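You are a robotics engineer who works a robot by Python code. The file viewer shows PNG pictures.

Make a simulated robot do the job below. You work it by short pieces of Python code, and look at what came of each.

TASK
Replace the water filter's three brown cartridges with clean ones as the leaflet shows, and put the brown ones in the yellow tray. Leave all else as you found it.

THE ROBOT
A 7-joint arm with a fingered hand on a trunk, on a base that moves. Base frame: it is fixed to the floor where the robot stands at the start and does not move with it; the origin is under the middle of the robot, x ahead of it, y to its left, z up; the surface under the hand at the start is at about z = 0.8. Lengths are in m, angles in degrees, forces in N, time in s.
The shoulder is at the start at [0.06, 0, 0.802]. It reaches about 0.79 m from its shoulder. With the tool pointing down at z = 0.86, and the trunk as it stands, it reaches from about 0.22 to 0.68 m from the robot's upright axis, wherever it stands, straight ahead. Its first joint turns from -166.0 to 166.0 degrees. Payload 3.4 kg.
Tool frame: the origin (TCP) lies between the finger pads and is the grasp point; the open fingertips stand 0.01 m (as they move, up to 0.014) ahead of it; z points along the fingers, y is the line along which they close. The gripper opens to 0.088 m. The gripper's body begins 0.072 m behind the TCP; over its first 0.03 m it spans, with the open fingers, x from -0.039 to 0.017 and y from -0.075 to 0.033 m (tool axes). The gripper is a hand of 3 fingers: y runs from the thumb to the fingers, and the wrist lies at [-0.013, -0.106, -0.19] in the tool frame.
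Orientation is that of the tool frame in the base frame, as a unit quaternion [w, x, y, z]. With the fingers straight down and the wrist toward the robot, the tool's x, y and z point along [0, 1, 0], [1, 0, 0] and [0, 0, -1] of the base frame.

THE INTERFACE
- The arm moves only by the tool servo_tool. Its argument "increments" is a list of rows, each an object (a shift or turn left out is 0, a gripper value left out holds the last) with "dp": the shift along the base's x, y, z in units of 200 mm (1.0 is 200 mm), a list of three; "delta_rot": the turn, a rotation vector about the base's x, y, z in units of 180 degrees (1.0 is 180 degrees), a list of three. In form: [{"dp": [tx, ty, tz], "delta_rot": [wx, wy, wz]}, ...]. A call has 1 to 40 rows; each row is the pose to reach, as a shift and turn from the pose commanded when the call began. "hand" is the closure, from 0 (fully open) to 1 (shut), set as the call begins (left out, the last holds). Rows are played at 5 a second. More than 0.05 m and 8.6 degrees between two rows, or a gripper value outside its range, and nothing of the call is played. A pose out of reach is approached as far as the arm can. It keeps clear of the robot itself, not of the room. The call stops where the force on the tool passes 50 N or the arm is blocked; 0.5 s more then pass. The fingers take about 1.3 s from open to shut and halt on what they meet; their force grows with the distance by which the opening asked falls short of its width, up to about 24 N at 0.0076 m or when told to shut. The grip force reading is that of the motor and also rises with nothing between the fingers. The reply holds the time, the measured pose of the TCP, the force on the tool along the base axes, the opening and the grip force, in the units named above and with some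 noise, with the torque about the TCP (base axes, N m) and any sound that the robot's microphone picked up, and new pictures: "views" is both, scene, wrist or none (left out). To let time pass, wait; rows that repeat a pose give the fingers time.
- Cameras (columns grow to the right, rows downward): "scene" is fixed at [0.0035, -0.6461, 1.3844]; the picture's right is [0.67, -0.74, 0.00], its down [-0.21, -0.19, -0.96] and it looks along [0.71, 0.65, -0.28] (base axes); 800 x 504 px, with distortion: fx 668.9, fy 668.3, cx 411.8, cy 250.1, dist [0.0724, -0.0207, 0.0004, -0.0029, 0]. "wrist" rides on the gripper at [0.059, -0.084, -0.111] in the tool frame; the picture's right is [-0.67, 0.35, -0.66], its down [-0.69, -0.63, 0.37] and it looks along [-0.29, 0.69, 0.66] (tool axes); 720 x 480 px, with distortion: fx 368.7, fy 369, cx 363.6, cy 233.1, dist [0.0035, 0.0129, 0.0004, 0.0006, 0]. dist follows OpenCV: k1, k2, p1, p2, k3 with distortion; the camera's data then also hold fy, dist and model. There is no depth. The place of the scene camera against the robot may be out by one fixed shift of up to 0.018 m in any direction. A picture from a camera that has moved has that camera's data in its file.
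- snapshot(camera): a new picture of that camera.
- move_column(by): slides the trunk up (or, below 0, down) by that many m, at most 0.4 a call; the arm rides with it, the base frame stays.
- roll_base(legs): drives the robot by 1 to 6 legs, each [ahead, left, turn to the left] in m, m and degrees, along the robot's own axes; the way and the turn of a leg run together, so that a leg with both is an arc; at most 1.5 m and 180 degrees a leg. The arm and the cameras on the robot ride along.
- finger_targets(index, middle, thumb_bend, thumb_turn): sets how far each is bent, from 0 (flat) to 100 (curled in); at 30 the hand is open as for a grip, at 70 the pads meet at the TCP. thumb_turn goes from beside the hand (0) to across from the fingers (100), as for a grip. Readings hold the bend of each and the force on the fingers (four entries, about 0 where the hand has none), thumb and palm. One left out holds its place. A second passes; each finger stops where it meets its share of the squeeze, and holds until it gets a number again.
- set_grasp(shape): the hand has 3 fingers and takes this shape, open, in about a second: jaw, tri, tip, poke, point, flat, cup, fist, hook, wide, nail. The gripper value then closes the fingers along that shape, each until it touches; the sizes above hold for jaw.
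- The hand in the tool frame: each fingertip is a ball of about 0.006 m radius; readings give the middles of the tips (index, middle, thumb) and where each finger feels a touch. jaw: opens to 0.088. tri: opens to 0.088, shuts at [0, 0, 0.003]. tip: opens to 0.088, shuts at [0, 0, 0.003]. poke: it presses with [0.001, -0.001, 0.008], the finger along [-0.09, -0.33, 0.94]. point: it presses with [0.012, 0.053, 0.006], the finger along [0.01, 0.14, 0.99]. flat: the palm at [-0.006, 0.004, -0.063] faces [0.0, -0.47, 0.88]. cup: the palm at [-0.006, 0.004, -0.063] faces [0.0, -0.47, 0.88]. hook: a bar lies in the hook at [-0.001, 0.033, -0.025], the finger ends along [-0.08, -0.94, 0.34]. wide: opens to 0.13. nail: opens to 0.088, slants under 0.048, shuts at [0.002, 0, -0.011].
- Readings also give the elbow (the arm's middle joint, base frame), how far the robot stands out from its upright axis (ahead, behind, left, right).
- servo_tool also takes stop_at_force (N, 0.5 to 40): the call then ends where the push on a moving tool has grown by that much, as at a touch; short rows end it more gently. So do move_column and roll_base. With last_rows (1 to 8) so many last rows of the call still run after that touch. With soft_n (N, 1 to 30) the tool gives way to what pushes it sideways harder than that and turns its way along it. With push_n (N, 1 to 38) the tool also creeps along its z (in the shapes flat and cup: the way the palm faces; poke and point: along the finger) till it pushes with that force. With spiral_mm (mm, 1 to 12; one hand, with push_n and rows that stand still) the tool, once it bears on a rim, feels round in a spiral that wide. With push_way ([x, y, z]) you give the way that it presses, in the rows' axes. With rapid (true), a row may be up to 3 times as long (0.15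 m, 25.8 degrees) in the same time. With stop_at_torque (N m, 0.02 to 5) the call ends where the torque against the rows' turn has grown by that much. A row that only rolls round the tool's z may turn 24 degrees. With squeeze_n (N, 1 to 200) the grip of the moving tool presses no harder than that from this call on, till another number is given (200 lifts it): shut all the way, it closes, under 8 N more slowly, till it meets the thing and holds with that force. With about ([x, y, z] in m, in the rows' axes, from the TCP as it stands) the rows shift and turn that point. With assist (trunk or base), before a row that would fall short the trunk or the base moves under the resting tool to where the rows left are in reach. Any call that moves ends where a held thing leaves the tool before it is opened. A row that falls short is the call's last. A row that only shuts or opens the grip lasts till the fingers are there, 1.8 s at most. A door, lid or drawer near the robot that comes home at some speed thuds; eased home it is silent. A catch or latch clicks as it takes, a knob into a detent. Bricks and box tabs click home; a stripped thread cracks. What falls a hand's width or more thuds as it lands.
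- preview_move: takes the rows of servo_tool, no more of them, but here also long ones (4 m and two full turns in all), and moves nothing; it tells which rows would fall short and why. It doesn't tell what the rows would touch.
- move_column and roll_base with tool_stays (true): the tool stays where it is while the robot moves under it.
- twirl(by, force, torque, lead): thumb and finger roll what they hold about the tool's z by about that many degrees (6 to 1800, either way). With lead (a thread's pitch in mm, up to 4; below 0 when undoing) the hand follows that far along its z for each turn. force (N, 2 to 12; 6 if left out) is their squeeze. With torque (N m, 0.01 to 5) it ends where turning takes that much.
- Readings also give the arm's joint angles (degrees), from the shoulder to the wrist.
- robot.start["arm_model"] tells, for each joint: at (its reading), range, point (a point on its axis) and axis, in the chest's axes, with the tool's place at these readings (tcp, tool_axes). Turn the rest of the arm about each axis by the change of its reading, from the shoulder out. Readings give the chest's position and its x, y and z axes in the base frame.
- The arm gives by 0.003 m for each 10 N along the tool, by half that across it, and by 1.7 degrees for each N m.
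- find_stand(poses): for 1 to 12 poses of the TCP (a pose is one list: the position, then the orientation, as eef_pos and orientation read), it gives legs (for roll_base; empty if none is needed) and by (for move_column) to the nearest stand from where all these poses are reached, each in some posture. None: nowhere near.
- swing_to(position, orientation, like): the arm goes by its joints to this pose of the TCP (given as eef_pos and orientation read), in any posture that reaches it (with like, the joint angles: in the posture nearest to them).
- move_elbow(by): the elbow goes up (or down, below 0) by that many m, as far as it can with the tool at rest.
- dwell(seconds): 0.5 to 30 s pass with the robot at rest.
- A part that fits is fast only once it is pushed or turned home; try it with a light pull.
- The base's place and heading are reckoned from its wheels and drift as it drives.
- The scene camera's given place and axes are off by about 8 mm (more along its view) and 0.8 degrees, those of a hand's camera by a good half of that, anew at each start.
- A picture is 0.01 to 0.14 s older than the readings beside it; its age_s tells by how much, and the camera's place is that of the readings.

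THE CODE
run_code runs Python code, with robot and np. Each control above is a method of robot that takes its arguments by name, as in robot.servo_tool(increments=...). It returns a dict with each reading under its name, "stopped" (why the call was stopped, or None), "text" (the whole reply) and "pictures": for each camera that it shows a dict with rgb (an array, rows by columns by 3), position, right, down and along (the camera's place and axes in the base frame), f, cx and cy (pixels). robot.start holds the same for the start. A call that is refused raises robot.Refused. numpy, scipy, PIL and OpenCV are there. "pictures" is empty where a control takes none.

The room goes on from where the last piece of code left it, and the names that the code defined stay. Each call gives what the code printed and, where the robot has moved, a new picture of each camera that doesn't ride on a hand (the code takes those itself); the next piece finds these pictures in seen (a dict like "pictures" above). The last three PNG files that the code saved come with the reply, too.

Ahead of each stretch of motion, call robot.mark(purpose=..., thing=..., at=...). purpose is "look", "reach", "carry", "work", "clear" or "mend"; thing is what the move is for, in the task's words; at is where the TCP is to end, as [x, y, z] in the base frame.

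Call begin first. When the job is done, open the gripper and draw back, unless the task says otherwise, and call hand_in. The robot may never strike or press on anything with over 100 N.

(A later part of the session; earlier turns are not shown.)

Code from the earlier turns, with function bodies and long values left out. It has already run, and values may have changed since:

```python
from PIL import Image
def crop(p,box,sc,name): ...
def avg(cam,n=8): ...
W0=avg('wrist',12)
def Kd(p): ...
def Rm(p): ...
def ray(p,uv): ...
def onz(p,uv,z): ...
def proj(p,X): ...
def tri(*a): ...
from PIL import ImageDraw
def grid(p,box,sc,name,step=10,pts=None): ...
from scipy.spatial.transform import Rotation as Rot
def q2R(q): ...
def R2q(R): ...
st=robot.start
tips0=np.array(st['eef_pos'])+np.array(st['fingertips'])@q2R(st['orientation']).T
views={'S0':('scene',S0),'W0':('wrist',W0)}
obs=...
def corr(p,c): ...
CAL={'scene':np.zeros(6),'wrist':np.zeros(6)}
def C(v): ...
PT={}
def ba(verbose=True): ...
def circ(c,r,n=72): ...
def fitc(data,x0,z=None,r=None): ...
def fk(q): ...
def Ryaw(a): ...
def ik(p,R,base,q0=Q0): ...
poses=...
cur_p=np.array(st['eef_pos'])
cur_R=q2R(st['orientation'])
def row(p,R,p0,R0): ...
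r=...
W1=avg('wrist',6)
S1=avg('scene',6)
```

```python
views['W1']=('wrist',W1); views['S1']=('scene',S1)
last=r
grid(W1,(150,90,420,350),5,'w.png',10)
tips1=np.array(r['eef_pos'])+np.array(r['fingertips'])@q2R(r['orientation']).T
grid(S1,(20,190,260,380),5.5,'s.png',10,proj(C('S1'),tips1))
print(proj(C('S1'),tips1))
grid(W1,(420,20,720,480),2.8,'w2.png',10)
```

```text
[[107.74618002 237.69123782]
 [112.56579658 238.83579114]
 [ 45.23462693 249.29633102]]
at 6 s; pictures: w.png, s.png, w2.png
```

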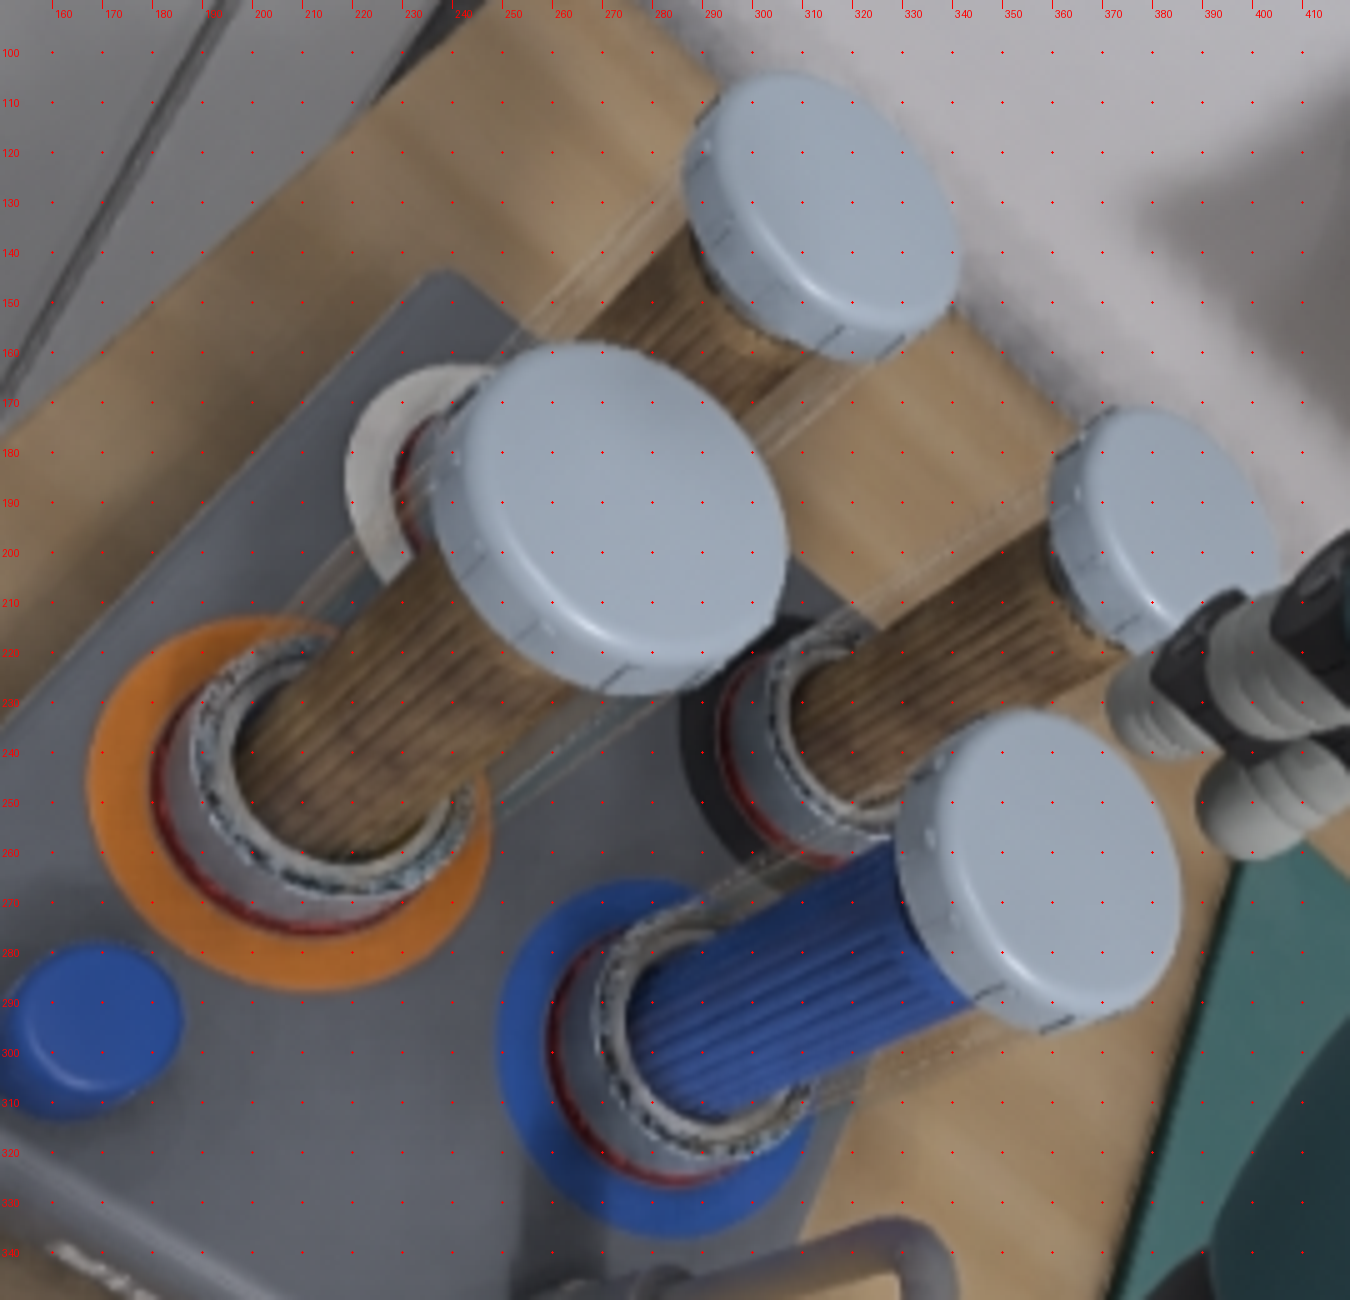

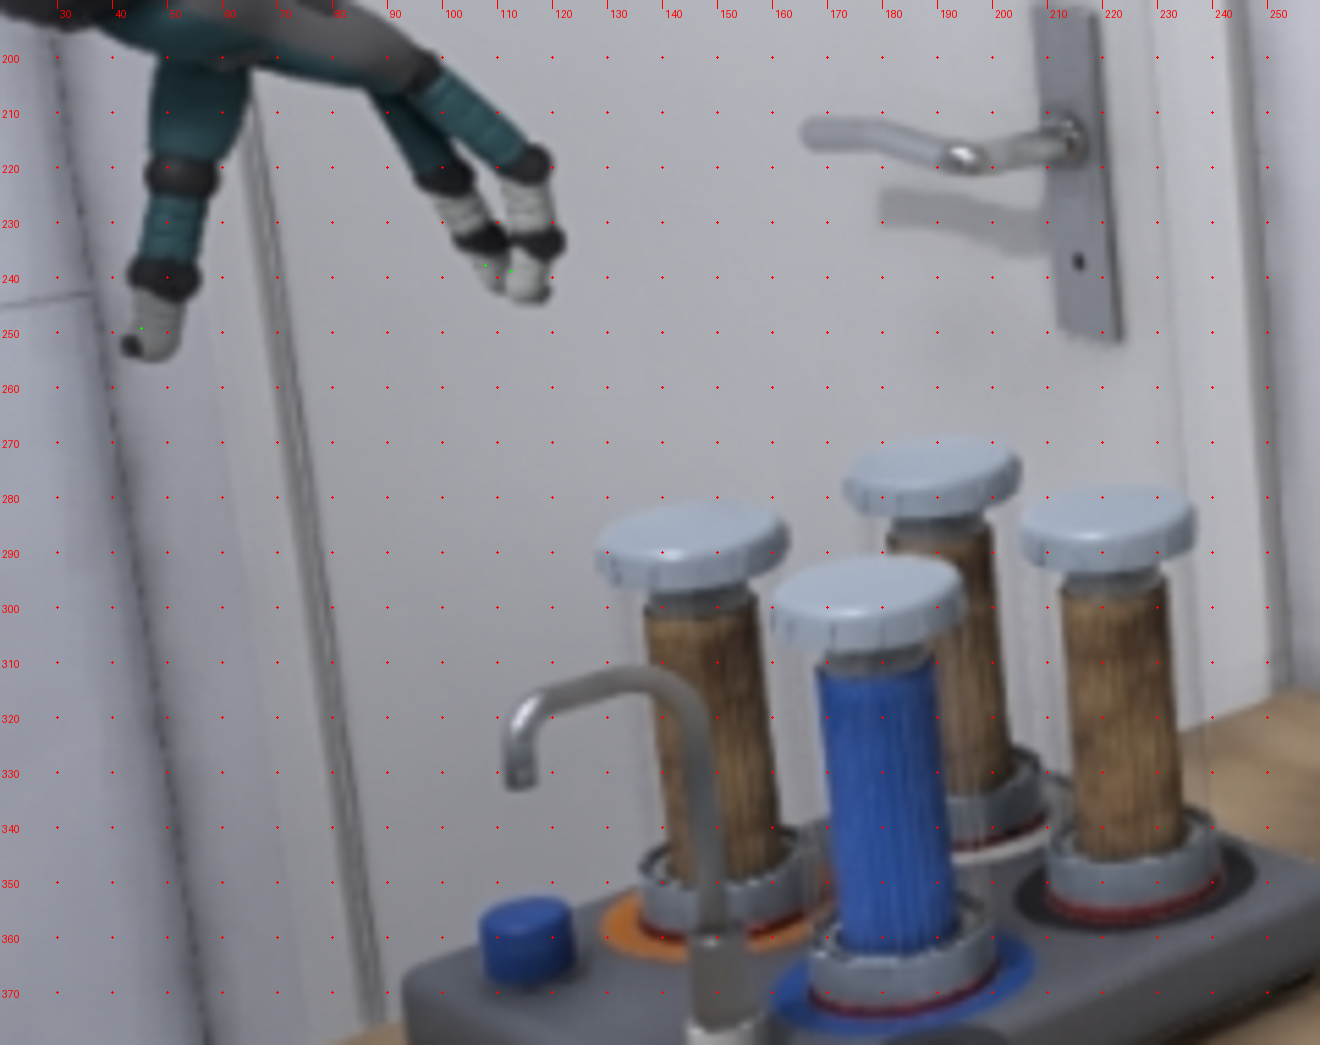

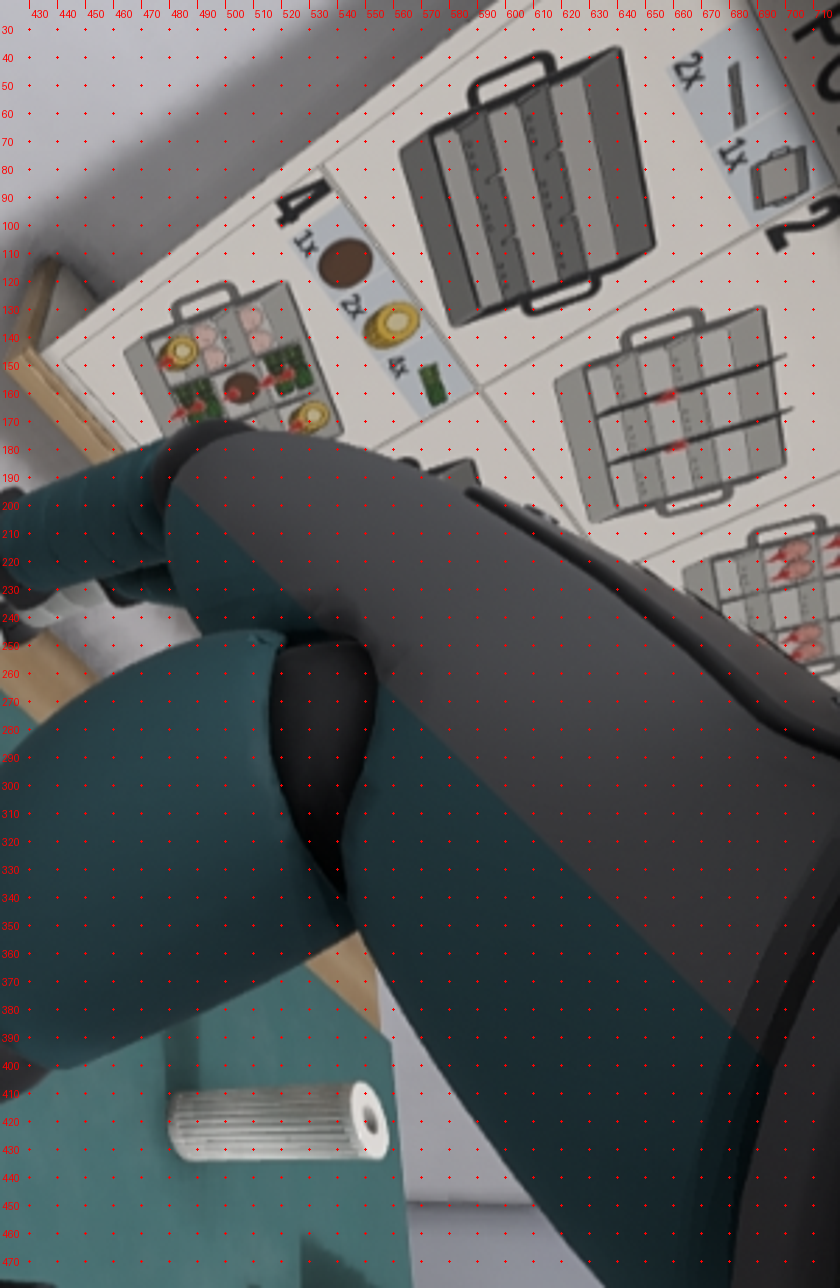

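```python
from scipy.ndimage import map_coordinates
import time
def fproj(cam,X):
    c=(np.atleast_2d(X)-cam['position'])@np.array([cam['right'],cam['down'],cam['along']]).T
    x=c[:,0]/c[:,2];y=c[:,1]/c[:,2];r2=x*x+y*y;k1,k2,p1,p2,k3=cam['dist']
    f=1+k1*r2+k2*r2*r2
    return np.c_[cam['f']*(x*f+2*p1*x*y+p2*(r2+2*x*x))+cam['cx'],cam['fy']*(y*f+p1*(r2+2*y*y)+2*p2*x*y)+cam['cy']]
proj=fproj
PAR={'scene':CAL['scene'].copy(),'wrist':CAL['wrist'].copy(),'f0':np.zeros(3),
 'sB':np.array([0.543,0.446]),'sK':np.array([0.6356,0.456]),'sO':np.array([0.532,0.541]),'sW':np.array([0.626,0.550]),
 'ring':np.array([0.8355,0.0408]),'lid':np.array([0.962,0.974,0.0285])}
PRI={'scene':(np.zeros(6),np.r_[[0.013]*3,[np.radians(0.6)]*3]),'wrist':(np.zeros(6),np.r_[[0.003]*3,[np.radians(0.4)]*3]),'f0':(np.zeros(3),np.array([0.006,0.006,np.radians(0.6)]))}
for n in obs: PAR['p_'+n]=PT[n].copy()
def f0(P,X):
    Rz=Rot.from_euler('z',P['f0'][2]).as_matrix(); return np.array(X)@Rz.T+np.r_[P['f0'][:2],0],Rz
def C(v,P=None):
    P=PAR if P is None else P
    k,p=views[v]; c=P[k].copy()
    if 'v_'+v in P: c=c+P['v_'+v]
    q=corr(p,c)
    if v=='W0':
        q['position'],Rz=f0(P,q['position'])
        for a in('right','down','along'): q[a]=Rz@q[a]
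    return q
def addview(name,p,kind='wrist'):
    views[name]=(kind,p)
    if kind=='wrist':
        PAR['v_'+name]=np.zeros(6); PRI['v_'+name]=(np.zeros(6),np.r_[[0.0003]*3,[np.radians(0.06)]*3])
addview('W0',W0);addview('W1',W1)
SOL={}
for s in 'BKOW':
    SOL['ring'+s]=lambda P,s=s:[(*P['s'+s],P['ring'][0],P['ring'][1])]
    SOL['lid'+s]=lambda P,s=s:[(*P['s'+s],P['lid'][0],P['lid'][2]),(*P['s'+s],P['lid'][1]-0.003,P['lid'][2]),(*P['s'+s],P['lid'][1]-0.0009,P['lid'][2]-0.0009),(*P['s'+s],P['lid'][1],P['lid'][2]-0.003)]
def solpts(cs,n=90): return np.concatenate([circ(c[:3],c[3],n) for c in cs])
def edges(cam,cs,inside=None,tol=40,w=3.0,n=72,ang=None,gmin=6,outside=None):
    Pp=proj(cam,solpts(cs,180)); img=cam['rgb'].astype(float); out=[]
    from scipy.spatial import ConvexHull
    H=Pp[ConvexHull(Pp).vertices]; Hc=np.r_[H,H[:1]]; L=np.r_[0,np.cumsum(np.linalg.norm(np.diff(Hc,axis=0),axis=1))]; c0=H.mean(0)
    ts=np.arange(-w-2,w+2.01,0.25)
    for l in np.linspace(0,L[-1],n,endpoint=False):
        at=lambda l:np.array([np.interp(l%L[-1],L,Hc[:,0]),np.interp(l%L[-1],L,Hc[:,1])])
        p=at(l); t=at(l+.7)-at(l-.7); t/=np.linalg.norm(t); nn=np.array([t[1],-t[0]]); 
        if nn@(p-c0)<0: nn=-nn
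        a=np.degrees(np.arctan2(nn[1],nn[0]))
        if ang is not None and not any((a-a0)%360<=(a1-a0) for a0,a1 in ang): continue
        if not(6<p[0]<img.shape[1]-6 and 6<p[1]<img.shape[0]-6): continue
        prof=0
        for o in(-.7,0,.7):
            xy=p+o*t+ts[:,None]*nn; prof=prof+np.stack([map_coordinates(img[...,c],[xy[:,1],xy[:,0]],order=1) for c in range(3)],1)/3
        g=np.linalg.norm(prof[4:]-prof[:-4],axis=1); tg=ts[2:-2]; m=np.abs(tg)<=w
        i=np.argmax(g*m)
        if g[i]<gmin or abs(tg[i])>=w-0.2: continue
        ww=np.clip(g[max(i-5,0):i+6]-0.5*g[i],0,None); te=(ww*tg[max(i-5,0):i+6]).sum()/ww.sum()
        ci=prof[max(i+2-8,0)]
        if inside is not None and not inside(ci): continue
        if outside is not None and not outside(prof[min(i+2+8,len(prof)-1)]): continue
        out.append(np.r_[p+te*nn,nn])
    return np.array(out).reshape(-1,4)
isl=lambda c:c[2]>c[0]+8 and c[2]>115 and c[2]-c[0]<45
iso=lambda c:c[0]>1.35*c[1] and c[1]>1.4*c[2] and c[0]>110
isb=lambda c:c[2]>1.6*c[1] and c[2]>80
isk=lambda c:c.max()<58 and np.ptp(c)<12
isw=lambda c:c.min()>125 and np.ptp(c)<16
COL={'ringB':isb,'ringK':isk,'ringO':iso,'ringW':isw,'lidB':isl,'lidK':isl,'lidO':isl,'lidW':isl}
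EO={}
def grab(v,s,**k):
    k.setdefault('inside',COL.get(s)); EO[(v,s)]=edges(C(v),SOL[s](PAR),**k); return len(EO[(v,s)])
def eres(cam,cs,E):
    Pp=proj(cam,solpts(cs)); return (Pp@E[:,2:].T).max(0)-(E[:,:2]*E[:,2:]).sum(1)
KN=[('S0',tips0[0],(175.5,280),1.0,True),('S0',tips0[1],(182,282.5),1.0,True),('S0',tips0[2],(103.5,298.5),1.0,True),
    ('W0',tips0[0],(382,230.5),2.5,True),('W0',tips0[1],(400,250),2.,True),('W0',tips0[2],(294,443),3.5,True),
    ('S1',tips1[0],(110.3,238.8),1.0,False),('S1',tips1[1],(115.3,240.7),1.0,False),('S1',tips1[2],(47.6,250.6),1.0,False)]
EX=[lambda P:np.array([P['p_blk'][2]-P['p_org'][2],P['p_blk'][2]-P['p_wht'][2],P['p_matFL'][2]-P['p_matNL'][2]])/0.001]
def solve(free=None,verbose=True,show=None):
    keys=list(PAR) if free is None else free
    sl={};i=0
    for k in keys: sl[k]=slice(i,i+len(PAR[k])); i+=len(PAR[k])
    x0=np.concatenate([PAR[k] for k in keys])
    class Tr(dict):
        def __getitem__(s,k): s.used.add(k); return dict.__getitem__(s,k)
    blocks=[]
    for k,(m,s) in PRI.items(): blocks.append((('pri',k),lambda P,k=k,m=m,s=s:(P[k]-m)/s))
    for n in obs:
        for v,uv in obs[n].items(): blocks.append((('pt',n,v),lambda P,n=n,v=v,uv=uv:(proj(C(v,P),P['p_'+n])[0]-uv)/0.6))
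    for j,(v,X,uv,s,old) in enumerate(KN): blocks.append((('kn',j,v),lambda P,v=v,X=X,uv=uv,s=s,old=old:(proj(C(v,P),f0(P,X)[0] if old else X)[0]-uv)/s))
    for (v,s),E in EO.items():
        if len(E)>2: blocks.append((('e',v,s),lambda P,v=v,s=s,E=E:eres(C(v,P),SOL[s](P),E)/(0.4*max(1,np.sqrt(len(E)/14)))))
    for j,f in enumerate(EX): blocks.append((('ex',j),f))
    B=[]
    for nm,f in blocks:
        t=Tr(PAR);t.used=set(); f(t); u=[k for k in keys if k in t.used]
        if u:B.append((nm,f,u))
    def mk(x):
        P=dict(PAR)
        for k in keys:P[k]=x[sl[k]].copy()
        return P
    x=x0.copy()
    for it in range(12):
        P=mk(x); Js=[];rs=[]
        for nm,f,u in B:
            r0=f(P);J=np.zeros((len(r0),len(x)))
            for k in u:
                for j in range(len(P[k])):
                    P[k][j]+=1e-6;J[:,sl[k].start+j]=(f(P)-r0)/1e-6;P[k][j]-=1e-6
            if nm[0]=='e':
                sc=0.5/(0.4*max(1,np.sqrt(len(r0)/14)))*(4 if it<2 else 1); w=1/np.sqrt(1+(r0/sc)**2)
            elif nm[0] in('pt','kn'): w=1/np.sqrt(1+(r0/(6 if it<2 else 2))**2)
            else:w=np.ones(len(r0))
            Js.append(J*w[:,None]);rs.append(r0*w)
        J=np.vstack(Js);rr=np.concatenate(rs);H=J.T@J+np.eye(len(x))*1e3
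        dx=-np.linalg.solve(H,J.T@rr);x+=dx
        if it>3 and np.abs(dx).max()<2e-5:break
    PAR.update({k:x[sl[k]].copy() for k in keys}); sd=np.sqrt(np.diag(np.linalg.inv(H)))
    if verbose:
        for nm,f,u in B:
            r0=f(PAR)
            if nm[0]=='e':
                r0=r0*(0.4*max(1,np.sqrt(len(r0)/14)))
                if np.median(np.abs(r0))>0.4: print('  ',nm,len(r0),np.median(np.abs(r0)).round(2))
            elif np.abs(r0).max()>2: print('  ',nm,r0.round(1))
        for k in keys:
            if k in('scene','wrist'): print(k,(PAR[k][:3]*1000).round(1),np.degrees(PAR[k][3:]).round(2),(sd[sl[k]][:3]*1000).round(1))
            elif (show is None and not k.startswith(('v_','p_hp','p_wf'))) or (show and k in show): print(k,PAR[k].round(4),(sd[sl[k]]*1000).round(1))
def overlay(v,box,sc,name,sols=None,cs=None):
    cam=C(v) if isinstance(v,str) else v
    im=Image.fromarray(cam['rgb']).crop(box); im=im.resize((int(im.width*sc),int(im.height*sc)),Image.BICUBIC); d=ImageDraw.Draw(im)
    T=lambda p:[( (u+.5-box[0])*sc,(w+.5-box[1])*sc) for u,w in p]
    from scipy.spatial import ConvexHull
    L=[SOL[s](PAR) for s in (sols or [])]+(cs or [])
    for c in L:
        Pp=proj(cam,solpts(c));H=Pp[ConvexHull(Pp).vertices]; d.line(T(np.r_[H,H[:1]]),fill=(0,255,0))
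    if isinstance(v,str):
      for s in (sols or []):
        for X,Y in T(EO.get((v,s),np.zeros((0,4)))[:,:2]): d.ellipse([X-1.5,Y-1.5,X+1.5,Y+1.5],fill=(255,0,0))
    im.save(name)
obs['wht']['W1']=(551.6,420)
ALL=[a+s for a in('ring','lid') for s in 'BKOW']
overlay('W1',(150,90,420,350),4,'w.png',ALL)
overlay('S1',(110,260,260,390),7,'s.png',ALL)
```

```text
at 6 s; pictures: w.png, s.png
```

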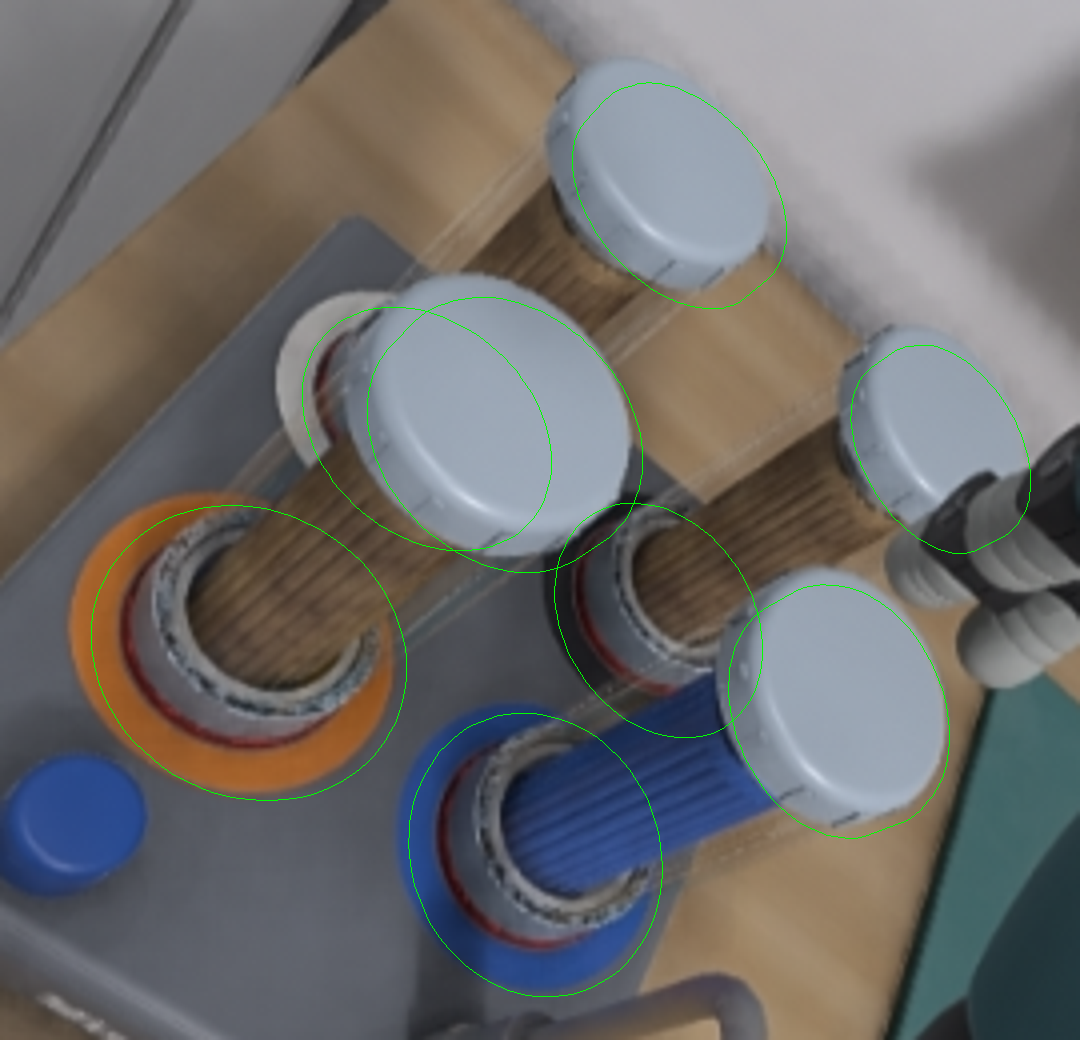

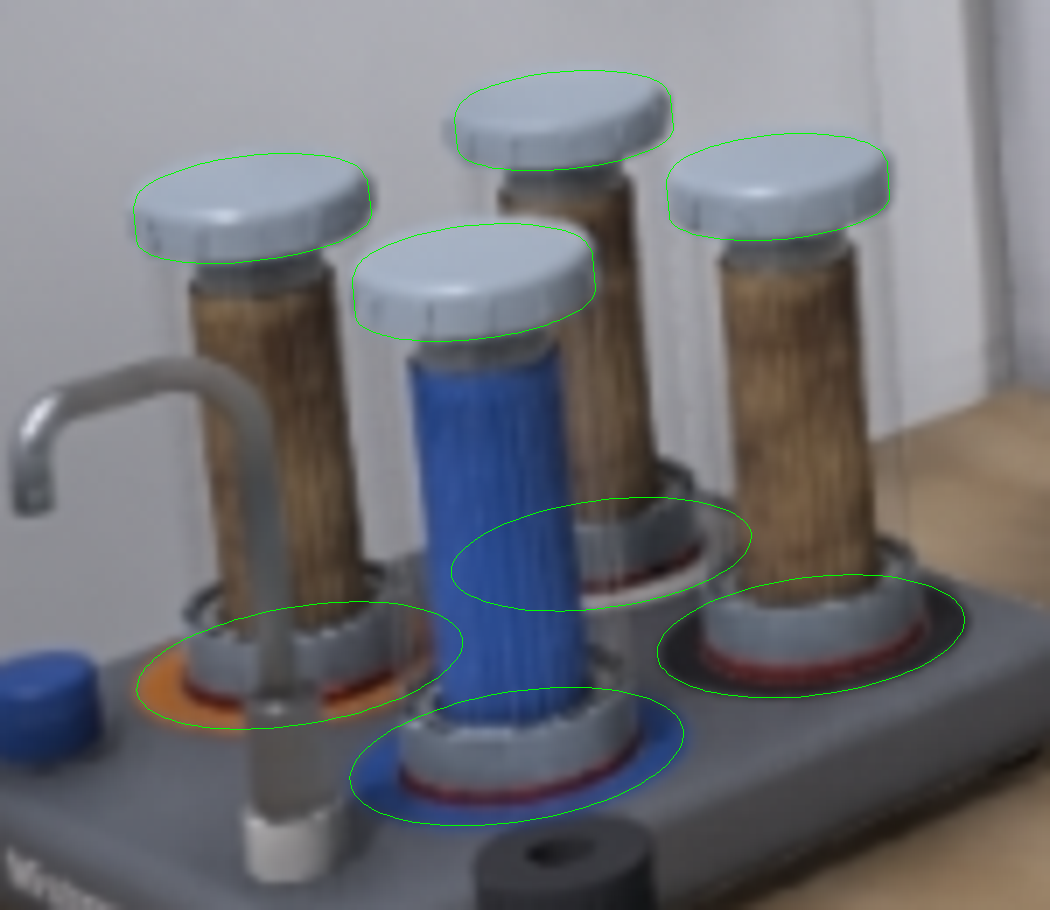

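```python
for it,w in enumerate((8,4,2.5)):
    for s in ALL: grab('W1',s,w=w); grab('S1',s,w=2.5)
    for s in('ringB','ringK','ringO'): grab('W0',s,w=min(w,4))
    solve(verbose=it==2)
overlay('W1',(150,90,420,350),4,'w.png',ALL)
overlay('S1',(110,260,260,390),7,'s.png',ALL)
```

```text
scene [-11.7   1.6   4.6] [-0.55  0.89  0.34] [5.7 1.9 6.6]
wrist [-0.8 -4.3 -0.7] [-0.2   0.06 -0.19] [0.7 0.9 1. ]
f0 [-0.0011  0.0036 -0.0006] [1.5 2.1 2.4]
sB [0.5427 0.4506] [1.1 1. ]
sK [0.636  0.4618] [1.5 1.2]
sO [0.531  0.5468] [1. 1.]
sW [0.624  0.5582] [1.5 1.3]
ring [0.8363 0.0413] [1.7 0.2]
lid [0.9633 0.9772 0.0286] [1.  1.  0.2]
p_blk [0.4425 0.2368 0.9198] [1.4 1.7 1.4]
p_org [0.7308 0.1428 0.9198] [2.8 2.5 1.4]
p_wht [0.6412 0.0293 0.9198] [2.6 2.9 1.3]
p_matFL [0.7921 0.3108 0.8038] [2.9 2.2 2.1]
p_matNL [0.3516 0.2616 0.8034] [1.3 1.7 2. ]
p_r1 [0.3818 0.2549 0.8126] [1.3 1.7 2. ]
p_r2 [0.4123 0.2582 0.8125] [1.4 1.6 2.1]
at 6 s; pictures: w.png, s.png
```

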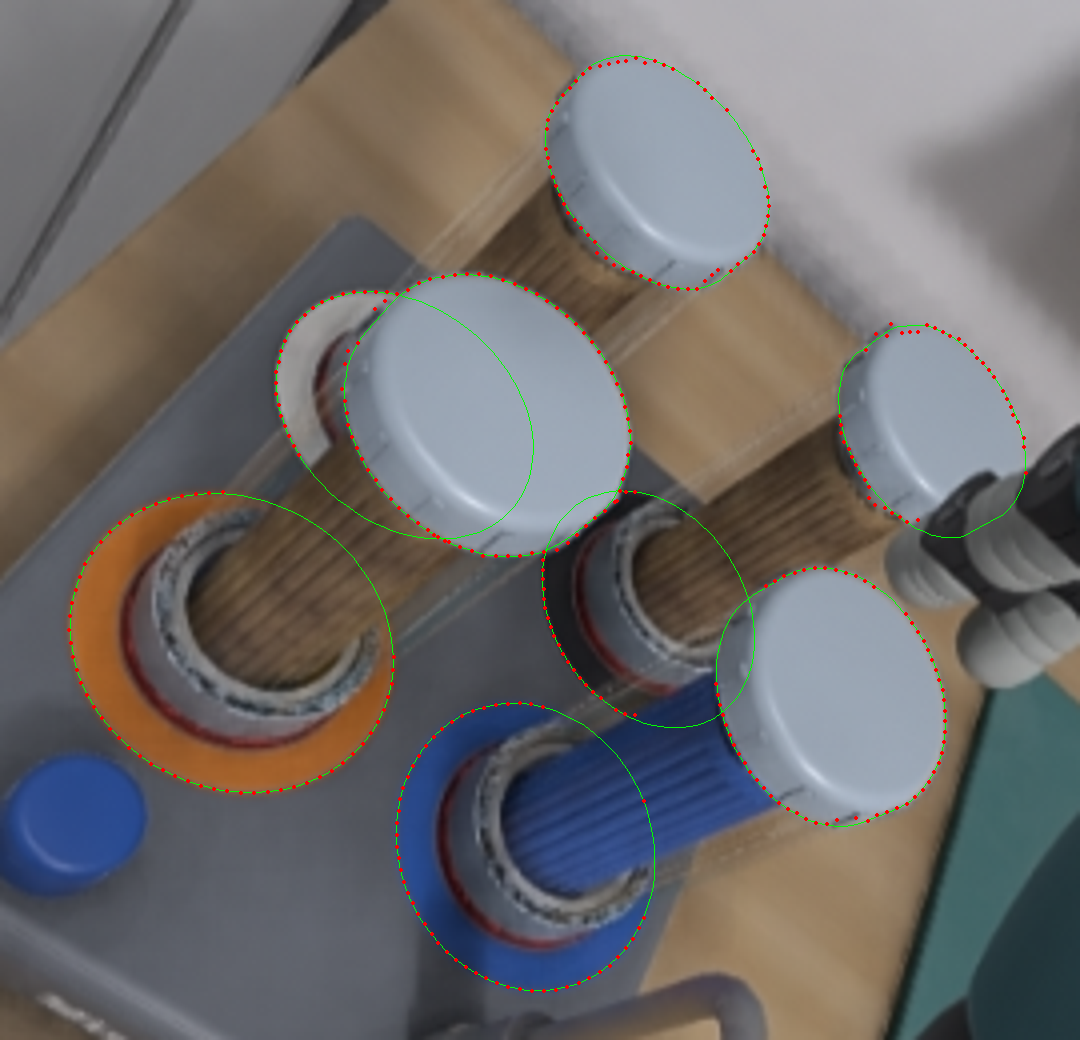

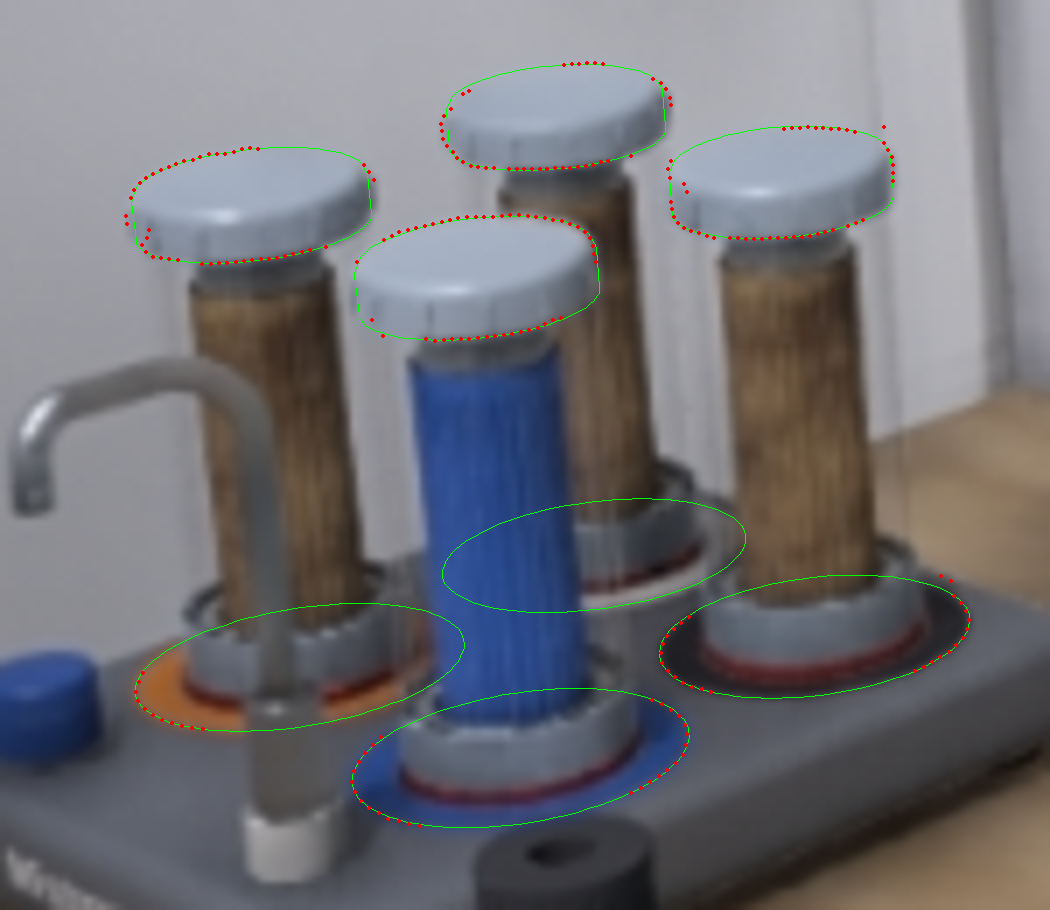

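```python
from scipy.spatial.transform import Slerp
from scipy.ndimage import gaussian_filter1d
ST={'p':np.array(last['eef_pos']),'R':q2R(last['orientation'])}
def brief(r):
    ks=['time_s','stopped','eef_pos','ft_force','moment','gripper_width','gripper_force','finger forces','joint angles']
    R=q2R(r['orientation']); 
    print({k:r.get(k) for k in ks},'yaw',round(np.degrees(np.arctan2(R[1,1],R[0,1])),1),'z',R[:,2].round(3))
    known_={'time_s','eef_pos','orientation','ft_force','moment','gripper_width','gripper_force','shape','bend','finger forces','fingertips','joint angles','elbow','trunk travel left (down, up)','robot x, y, heading','stands out','chest position','chest axes'}
    for l in r['text'].split('\n'):
        if l.split(':')[0] not in known_: print('   >',l)
def sync(r=None):
    r=last if r is None else r
    ST['p']=np.array(r['eef_pos']);ST['R']=q2R(r['orientation'])
def send(poses,quiet=False,**k):
    global last
    rows=[row(p,R,ST['p'],ST['R']) for p,R in poses]
    r=robot.servo_tool(increments=rows,**k); last=r
    if r['stopped'] or 'push_n' in k or 'soft_n' in k: sync(r)
    else: ST['p']=np.array(poses[-1][0],float);ST['R']=poses[-1][1]
    if not quiet: brief(r)
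    return r
def plan(wps,v=0.04,blend=0.02,acc=0.012,vend=None):
    P=[ST['p']]+[np.array(w[0],float) for w in wps]; Rs=[ST['R']]
    for w in wps: Rs.append(Rs[-1] if len(w)<2 or w[1] is None else (Ryaw(w[1]) if np.isscalar(w[1]) else w[1]))
    vs=[w[2] if len(w)>2 else v for w in wps]
    L=[0]
    for i in range(len(wps)):
        L.append(L[-1]+max(np.linalg.norm(P[i+1]-P[i]),Rot.from_matrix(Rs[i+1]@Rs[i].T).magnitude()/np.radians(7)*0.045,1e-4))
    L=np.array(L); s=np.linspace(0,L[-1],max(int(L[-1]/0.001),5)); ds=s[1]
    rv=np.array([Rot.from_matrix(R@Rs[0].T).as_rotvec() for R in Rs]); D=np.c_[np.array(P),rv]
    X=np.stack([np.interp(s,L,D[:,j]) for j in range(6)],1)
    if blend and len(wps)>1:
        n=min(int(4*blend/ds),len(X)-1); Xp=np.r_[2*X[0]-X[n:0:-1],X,2*X[-1]-X[-2:-n-2:-1]]
        X=gaussian_filter1d(Xp,blend/2/ds,axis=0,mode='nearest')[n:n+len(s)]; X[0]=D[0];X[-1]=D[-1]
    vm=np.array(vs)[np.clip(np.searchsorted(L,s)-1,0,len(vs)-1)].astype(float)
    vm[0]=min(vm[0],acc/2);vm[-1]=min(vm[-1],acc/2 if vend is None else vend)
    for i in range(1,len(s)):vm[i]=min(vm[i],np.sqrt(vm[i-1]**2+2*acc*ds))
    for i in range(len(s)-2,-1,-1):vm[i]=min(vm[i],np.sqrt(vm[i+1]**2+2*acc*ds))
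    t=np.r_[0,np.cumsum(2*ds/(vm[1:]+vm[:-1]))]; N=int(np.ceil(t[-1])); tt=np.linspace(0,t[-1],N+1)[1:]
    Y=np.stack([np.interp(tt,t,X[:,j]) for j in range(6)],1)
    return [(y[:3],Rot.from_rotvec(y[3:]).as_matrix()@Rs[0]) for y in Y]
def go(wps,v=0.04,blend=0.02,acc=0.012,hold=0,**k):
    ps=plan(wps,v,blend,acc); ps=ps+[ps[-1]]*hold
    return send(ps,**k)
def look(name,n=5):
    ps=[robot.snapshot(camera='wrist')['pictures']['wrist'] for _ in range(n+1)][1:]
    p=dict(ps[0]); p['rgb']=np.mean([q['rgb'].astype(float) for q in ps],0).round().astype(np.uint8)
    for a in('position','right','down','along'): p[a]=np.mean([q[a] for q in ps],0)
    addview(name,p); return p
def tgt(xy,z,yaw,off=(0.001,0)):
    R=Ryaw(yaw); return np.r_[xy[:2],z]+R[:,0]*off[0]+R[:,1]*off[1]
robot.mark(purpose='reach',thing='housing of the black seat',at=[0.636,0.462,0.962])
r=go([(tgt(PAR['sK'],1.06,45)+[-0.03,0,0],45),(tgt(PAR['sK'],1.025,45),45)],blend=0.03)
W2=look('W2')
overlay('W2',(0,0,720,480),2,'w.png',ALL)
```

```text
{'time_s': 9.5, 'stopped': None, 'eef_pos': [0.6353, 0.4633, 1.0232], 'ft_force': [0.0, -0.1, 0.3], 'moment': [0.05, -0.01, -0.01], 'gripper_width': 0.0877, 'gripper_force': 0.1, 'finger forces': [0.0, 0.1, 0.0, 0.0, 0.0, 0.1], 'joint angles': [-8.6, 32.0, 2.1, 69.9, 25.0, 49.3, -45.8]} yaw 45.1 z [-0.004 -0.    -1.   ]
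   > joints allow a turn about the tool's z of: [110.0, -40.0]
at 9 s; pictures: scene, w.png
```

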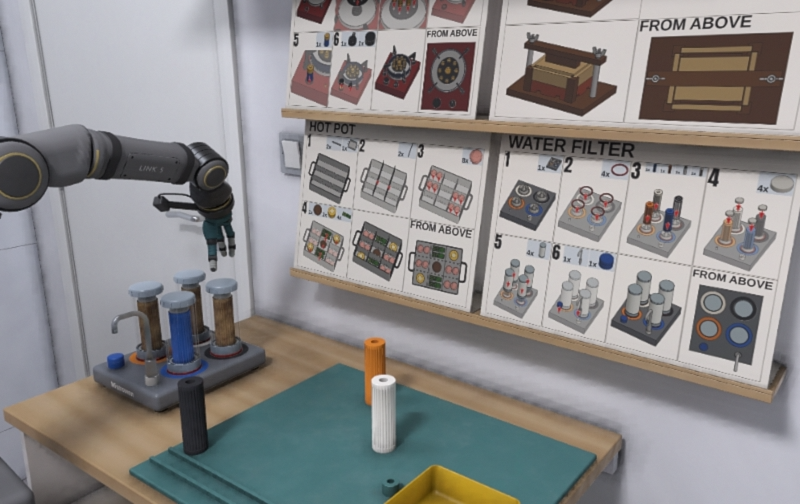

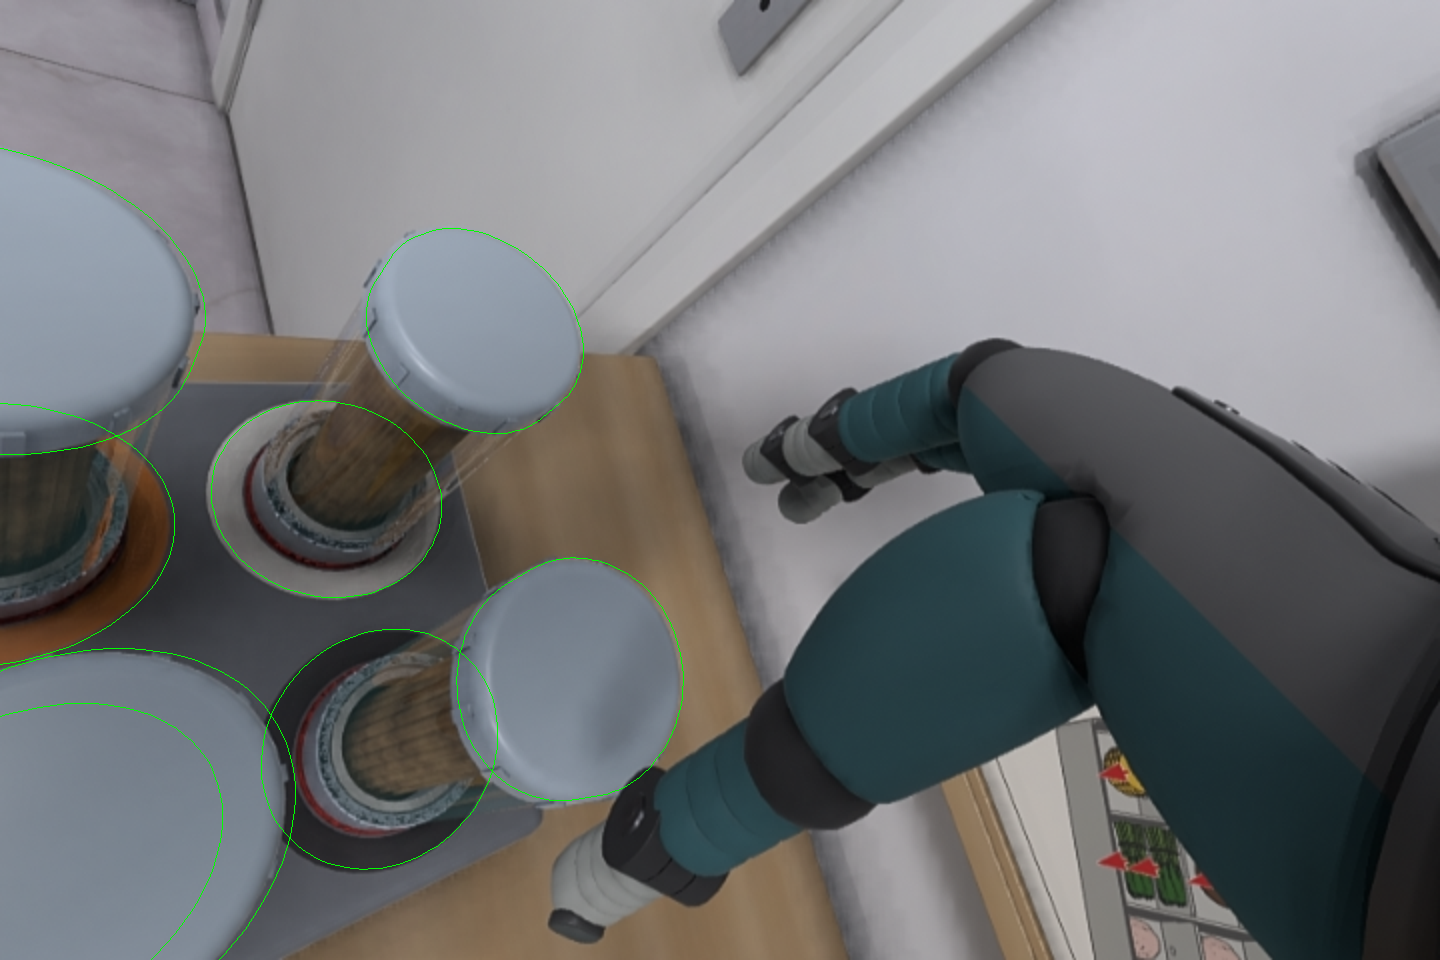

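```python
for w in (4,2.5):
    for s in ALL:
        if s!='ringB': grab('W2',s,w=w,inside=(lambda c:c[2]>c[0]+6 and c[2]>95) if s.startswith('lid') else (lambda c:c.min()>90) if s=='ringW' else COL[s])
    solve(verbose=w<3)
overlay('W2',(90,100,360,450),4,'w.png',ALL)
crop(W2,(120,270,350,445),6,'w2.png')
```

```text
('e', 'W2', 'lidO') 18 1.23
scene [-17.8   2.4  10.9] [-0.57  0.76  0.27] [3.7 1.8 3.6]
wrist [-0.7 -4.2  0.5] [-0.07  0.04 -0.33] [0.6 0.6 0.7]
f0 [-0.0015  0.0055 -0.0005] [1.1 1.5 2.1]
sB [0.5416 0.4503] [0.6 0.7]
sK [0.6341 0.4611] [0.7 0.7]
sO [0.5302 0.5457] [0.5 0.6]
sW [0.6228 0.5568] [0.6 0.6]
ring [0.8384 0.0411] [0.9 0.1]
lid [0.9645 0.9781 0.0285] [0.7 0.7 0.1]
p_blk [0.4415 0.2382 0.9211] [1.1 1.3 1. ]
p_org [0.7274 0.1439 0.921 ] [1.8 1.6 1.1]
p_wht [0.638  0.0315 0.9209] [1.6 1.7 1. ]
p_matFL [0.7886 0.3106 0.806 ] [1.9 1.5 1.4]
p_matNL [0.3513 0.2631 0.8056] [1.1 1.3 1.3]
p_r1 [0.3813 0.2563 0.8147] [1.1 1.3 1.4]
p_r2 [0.4115 0.2595 0.8145] [1.1 1.3 1.5]
at 9 s; pictures: w.png, w2.png
```

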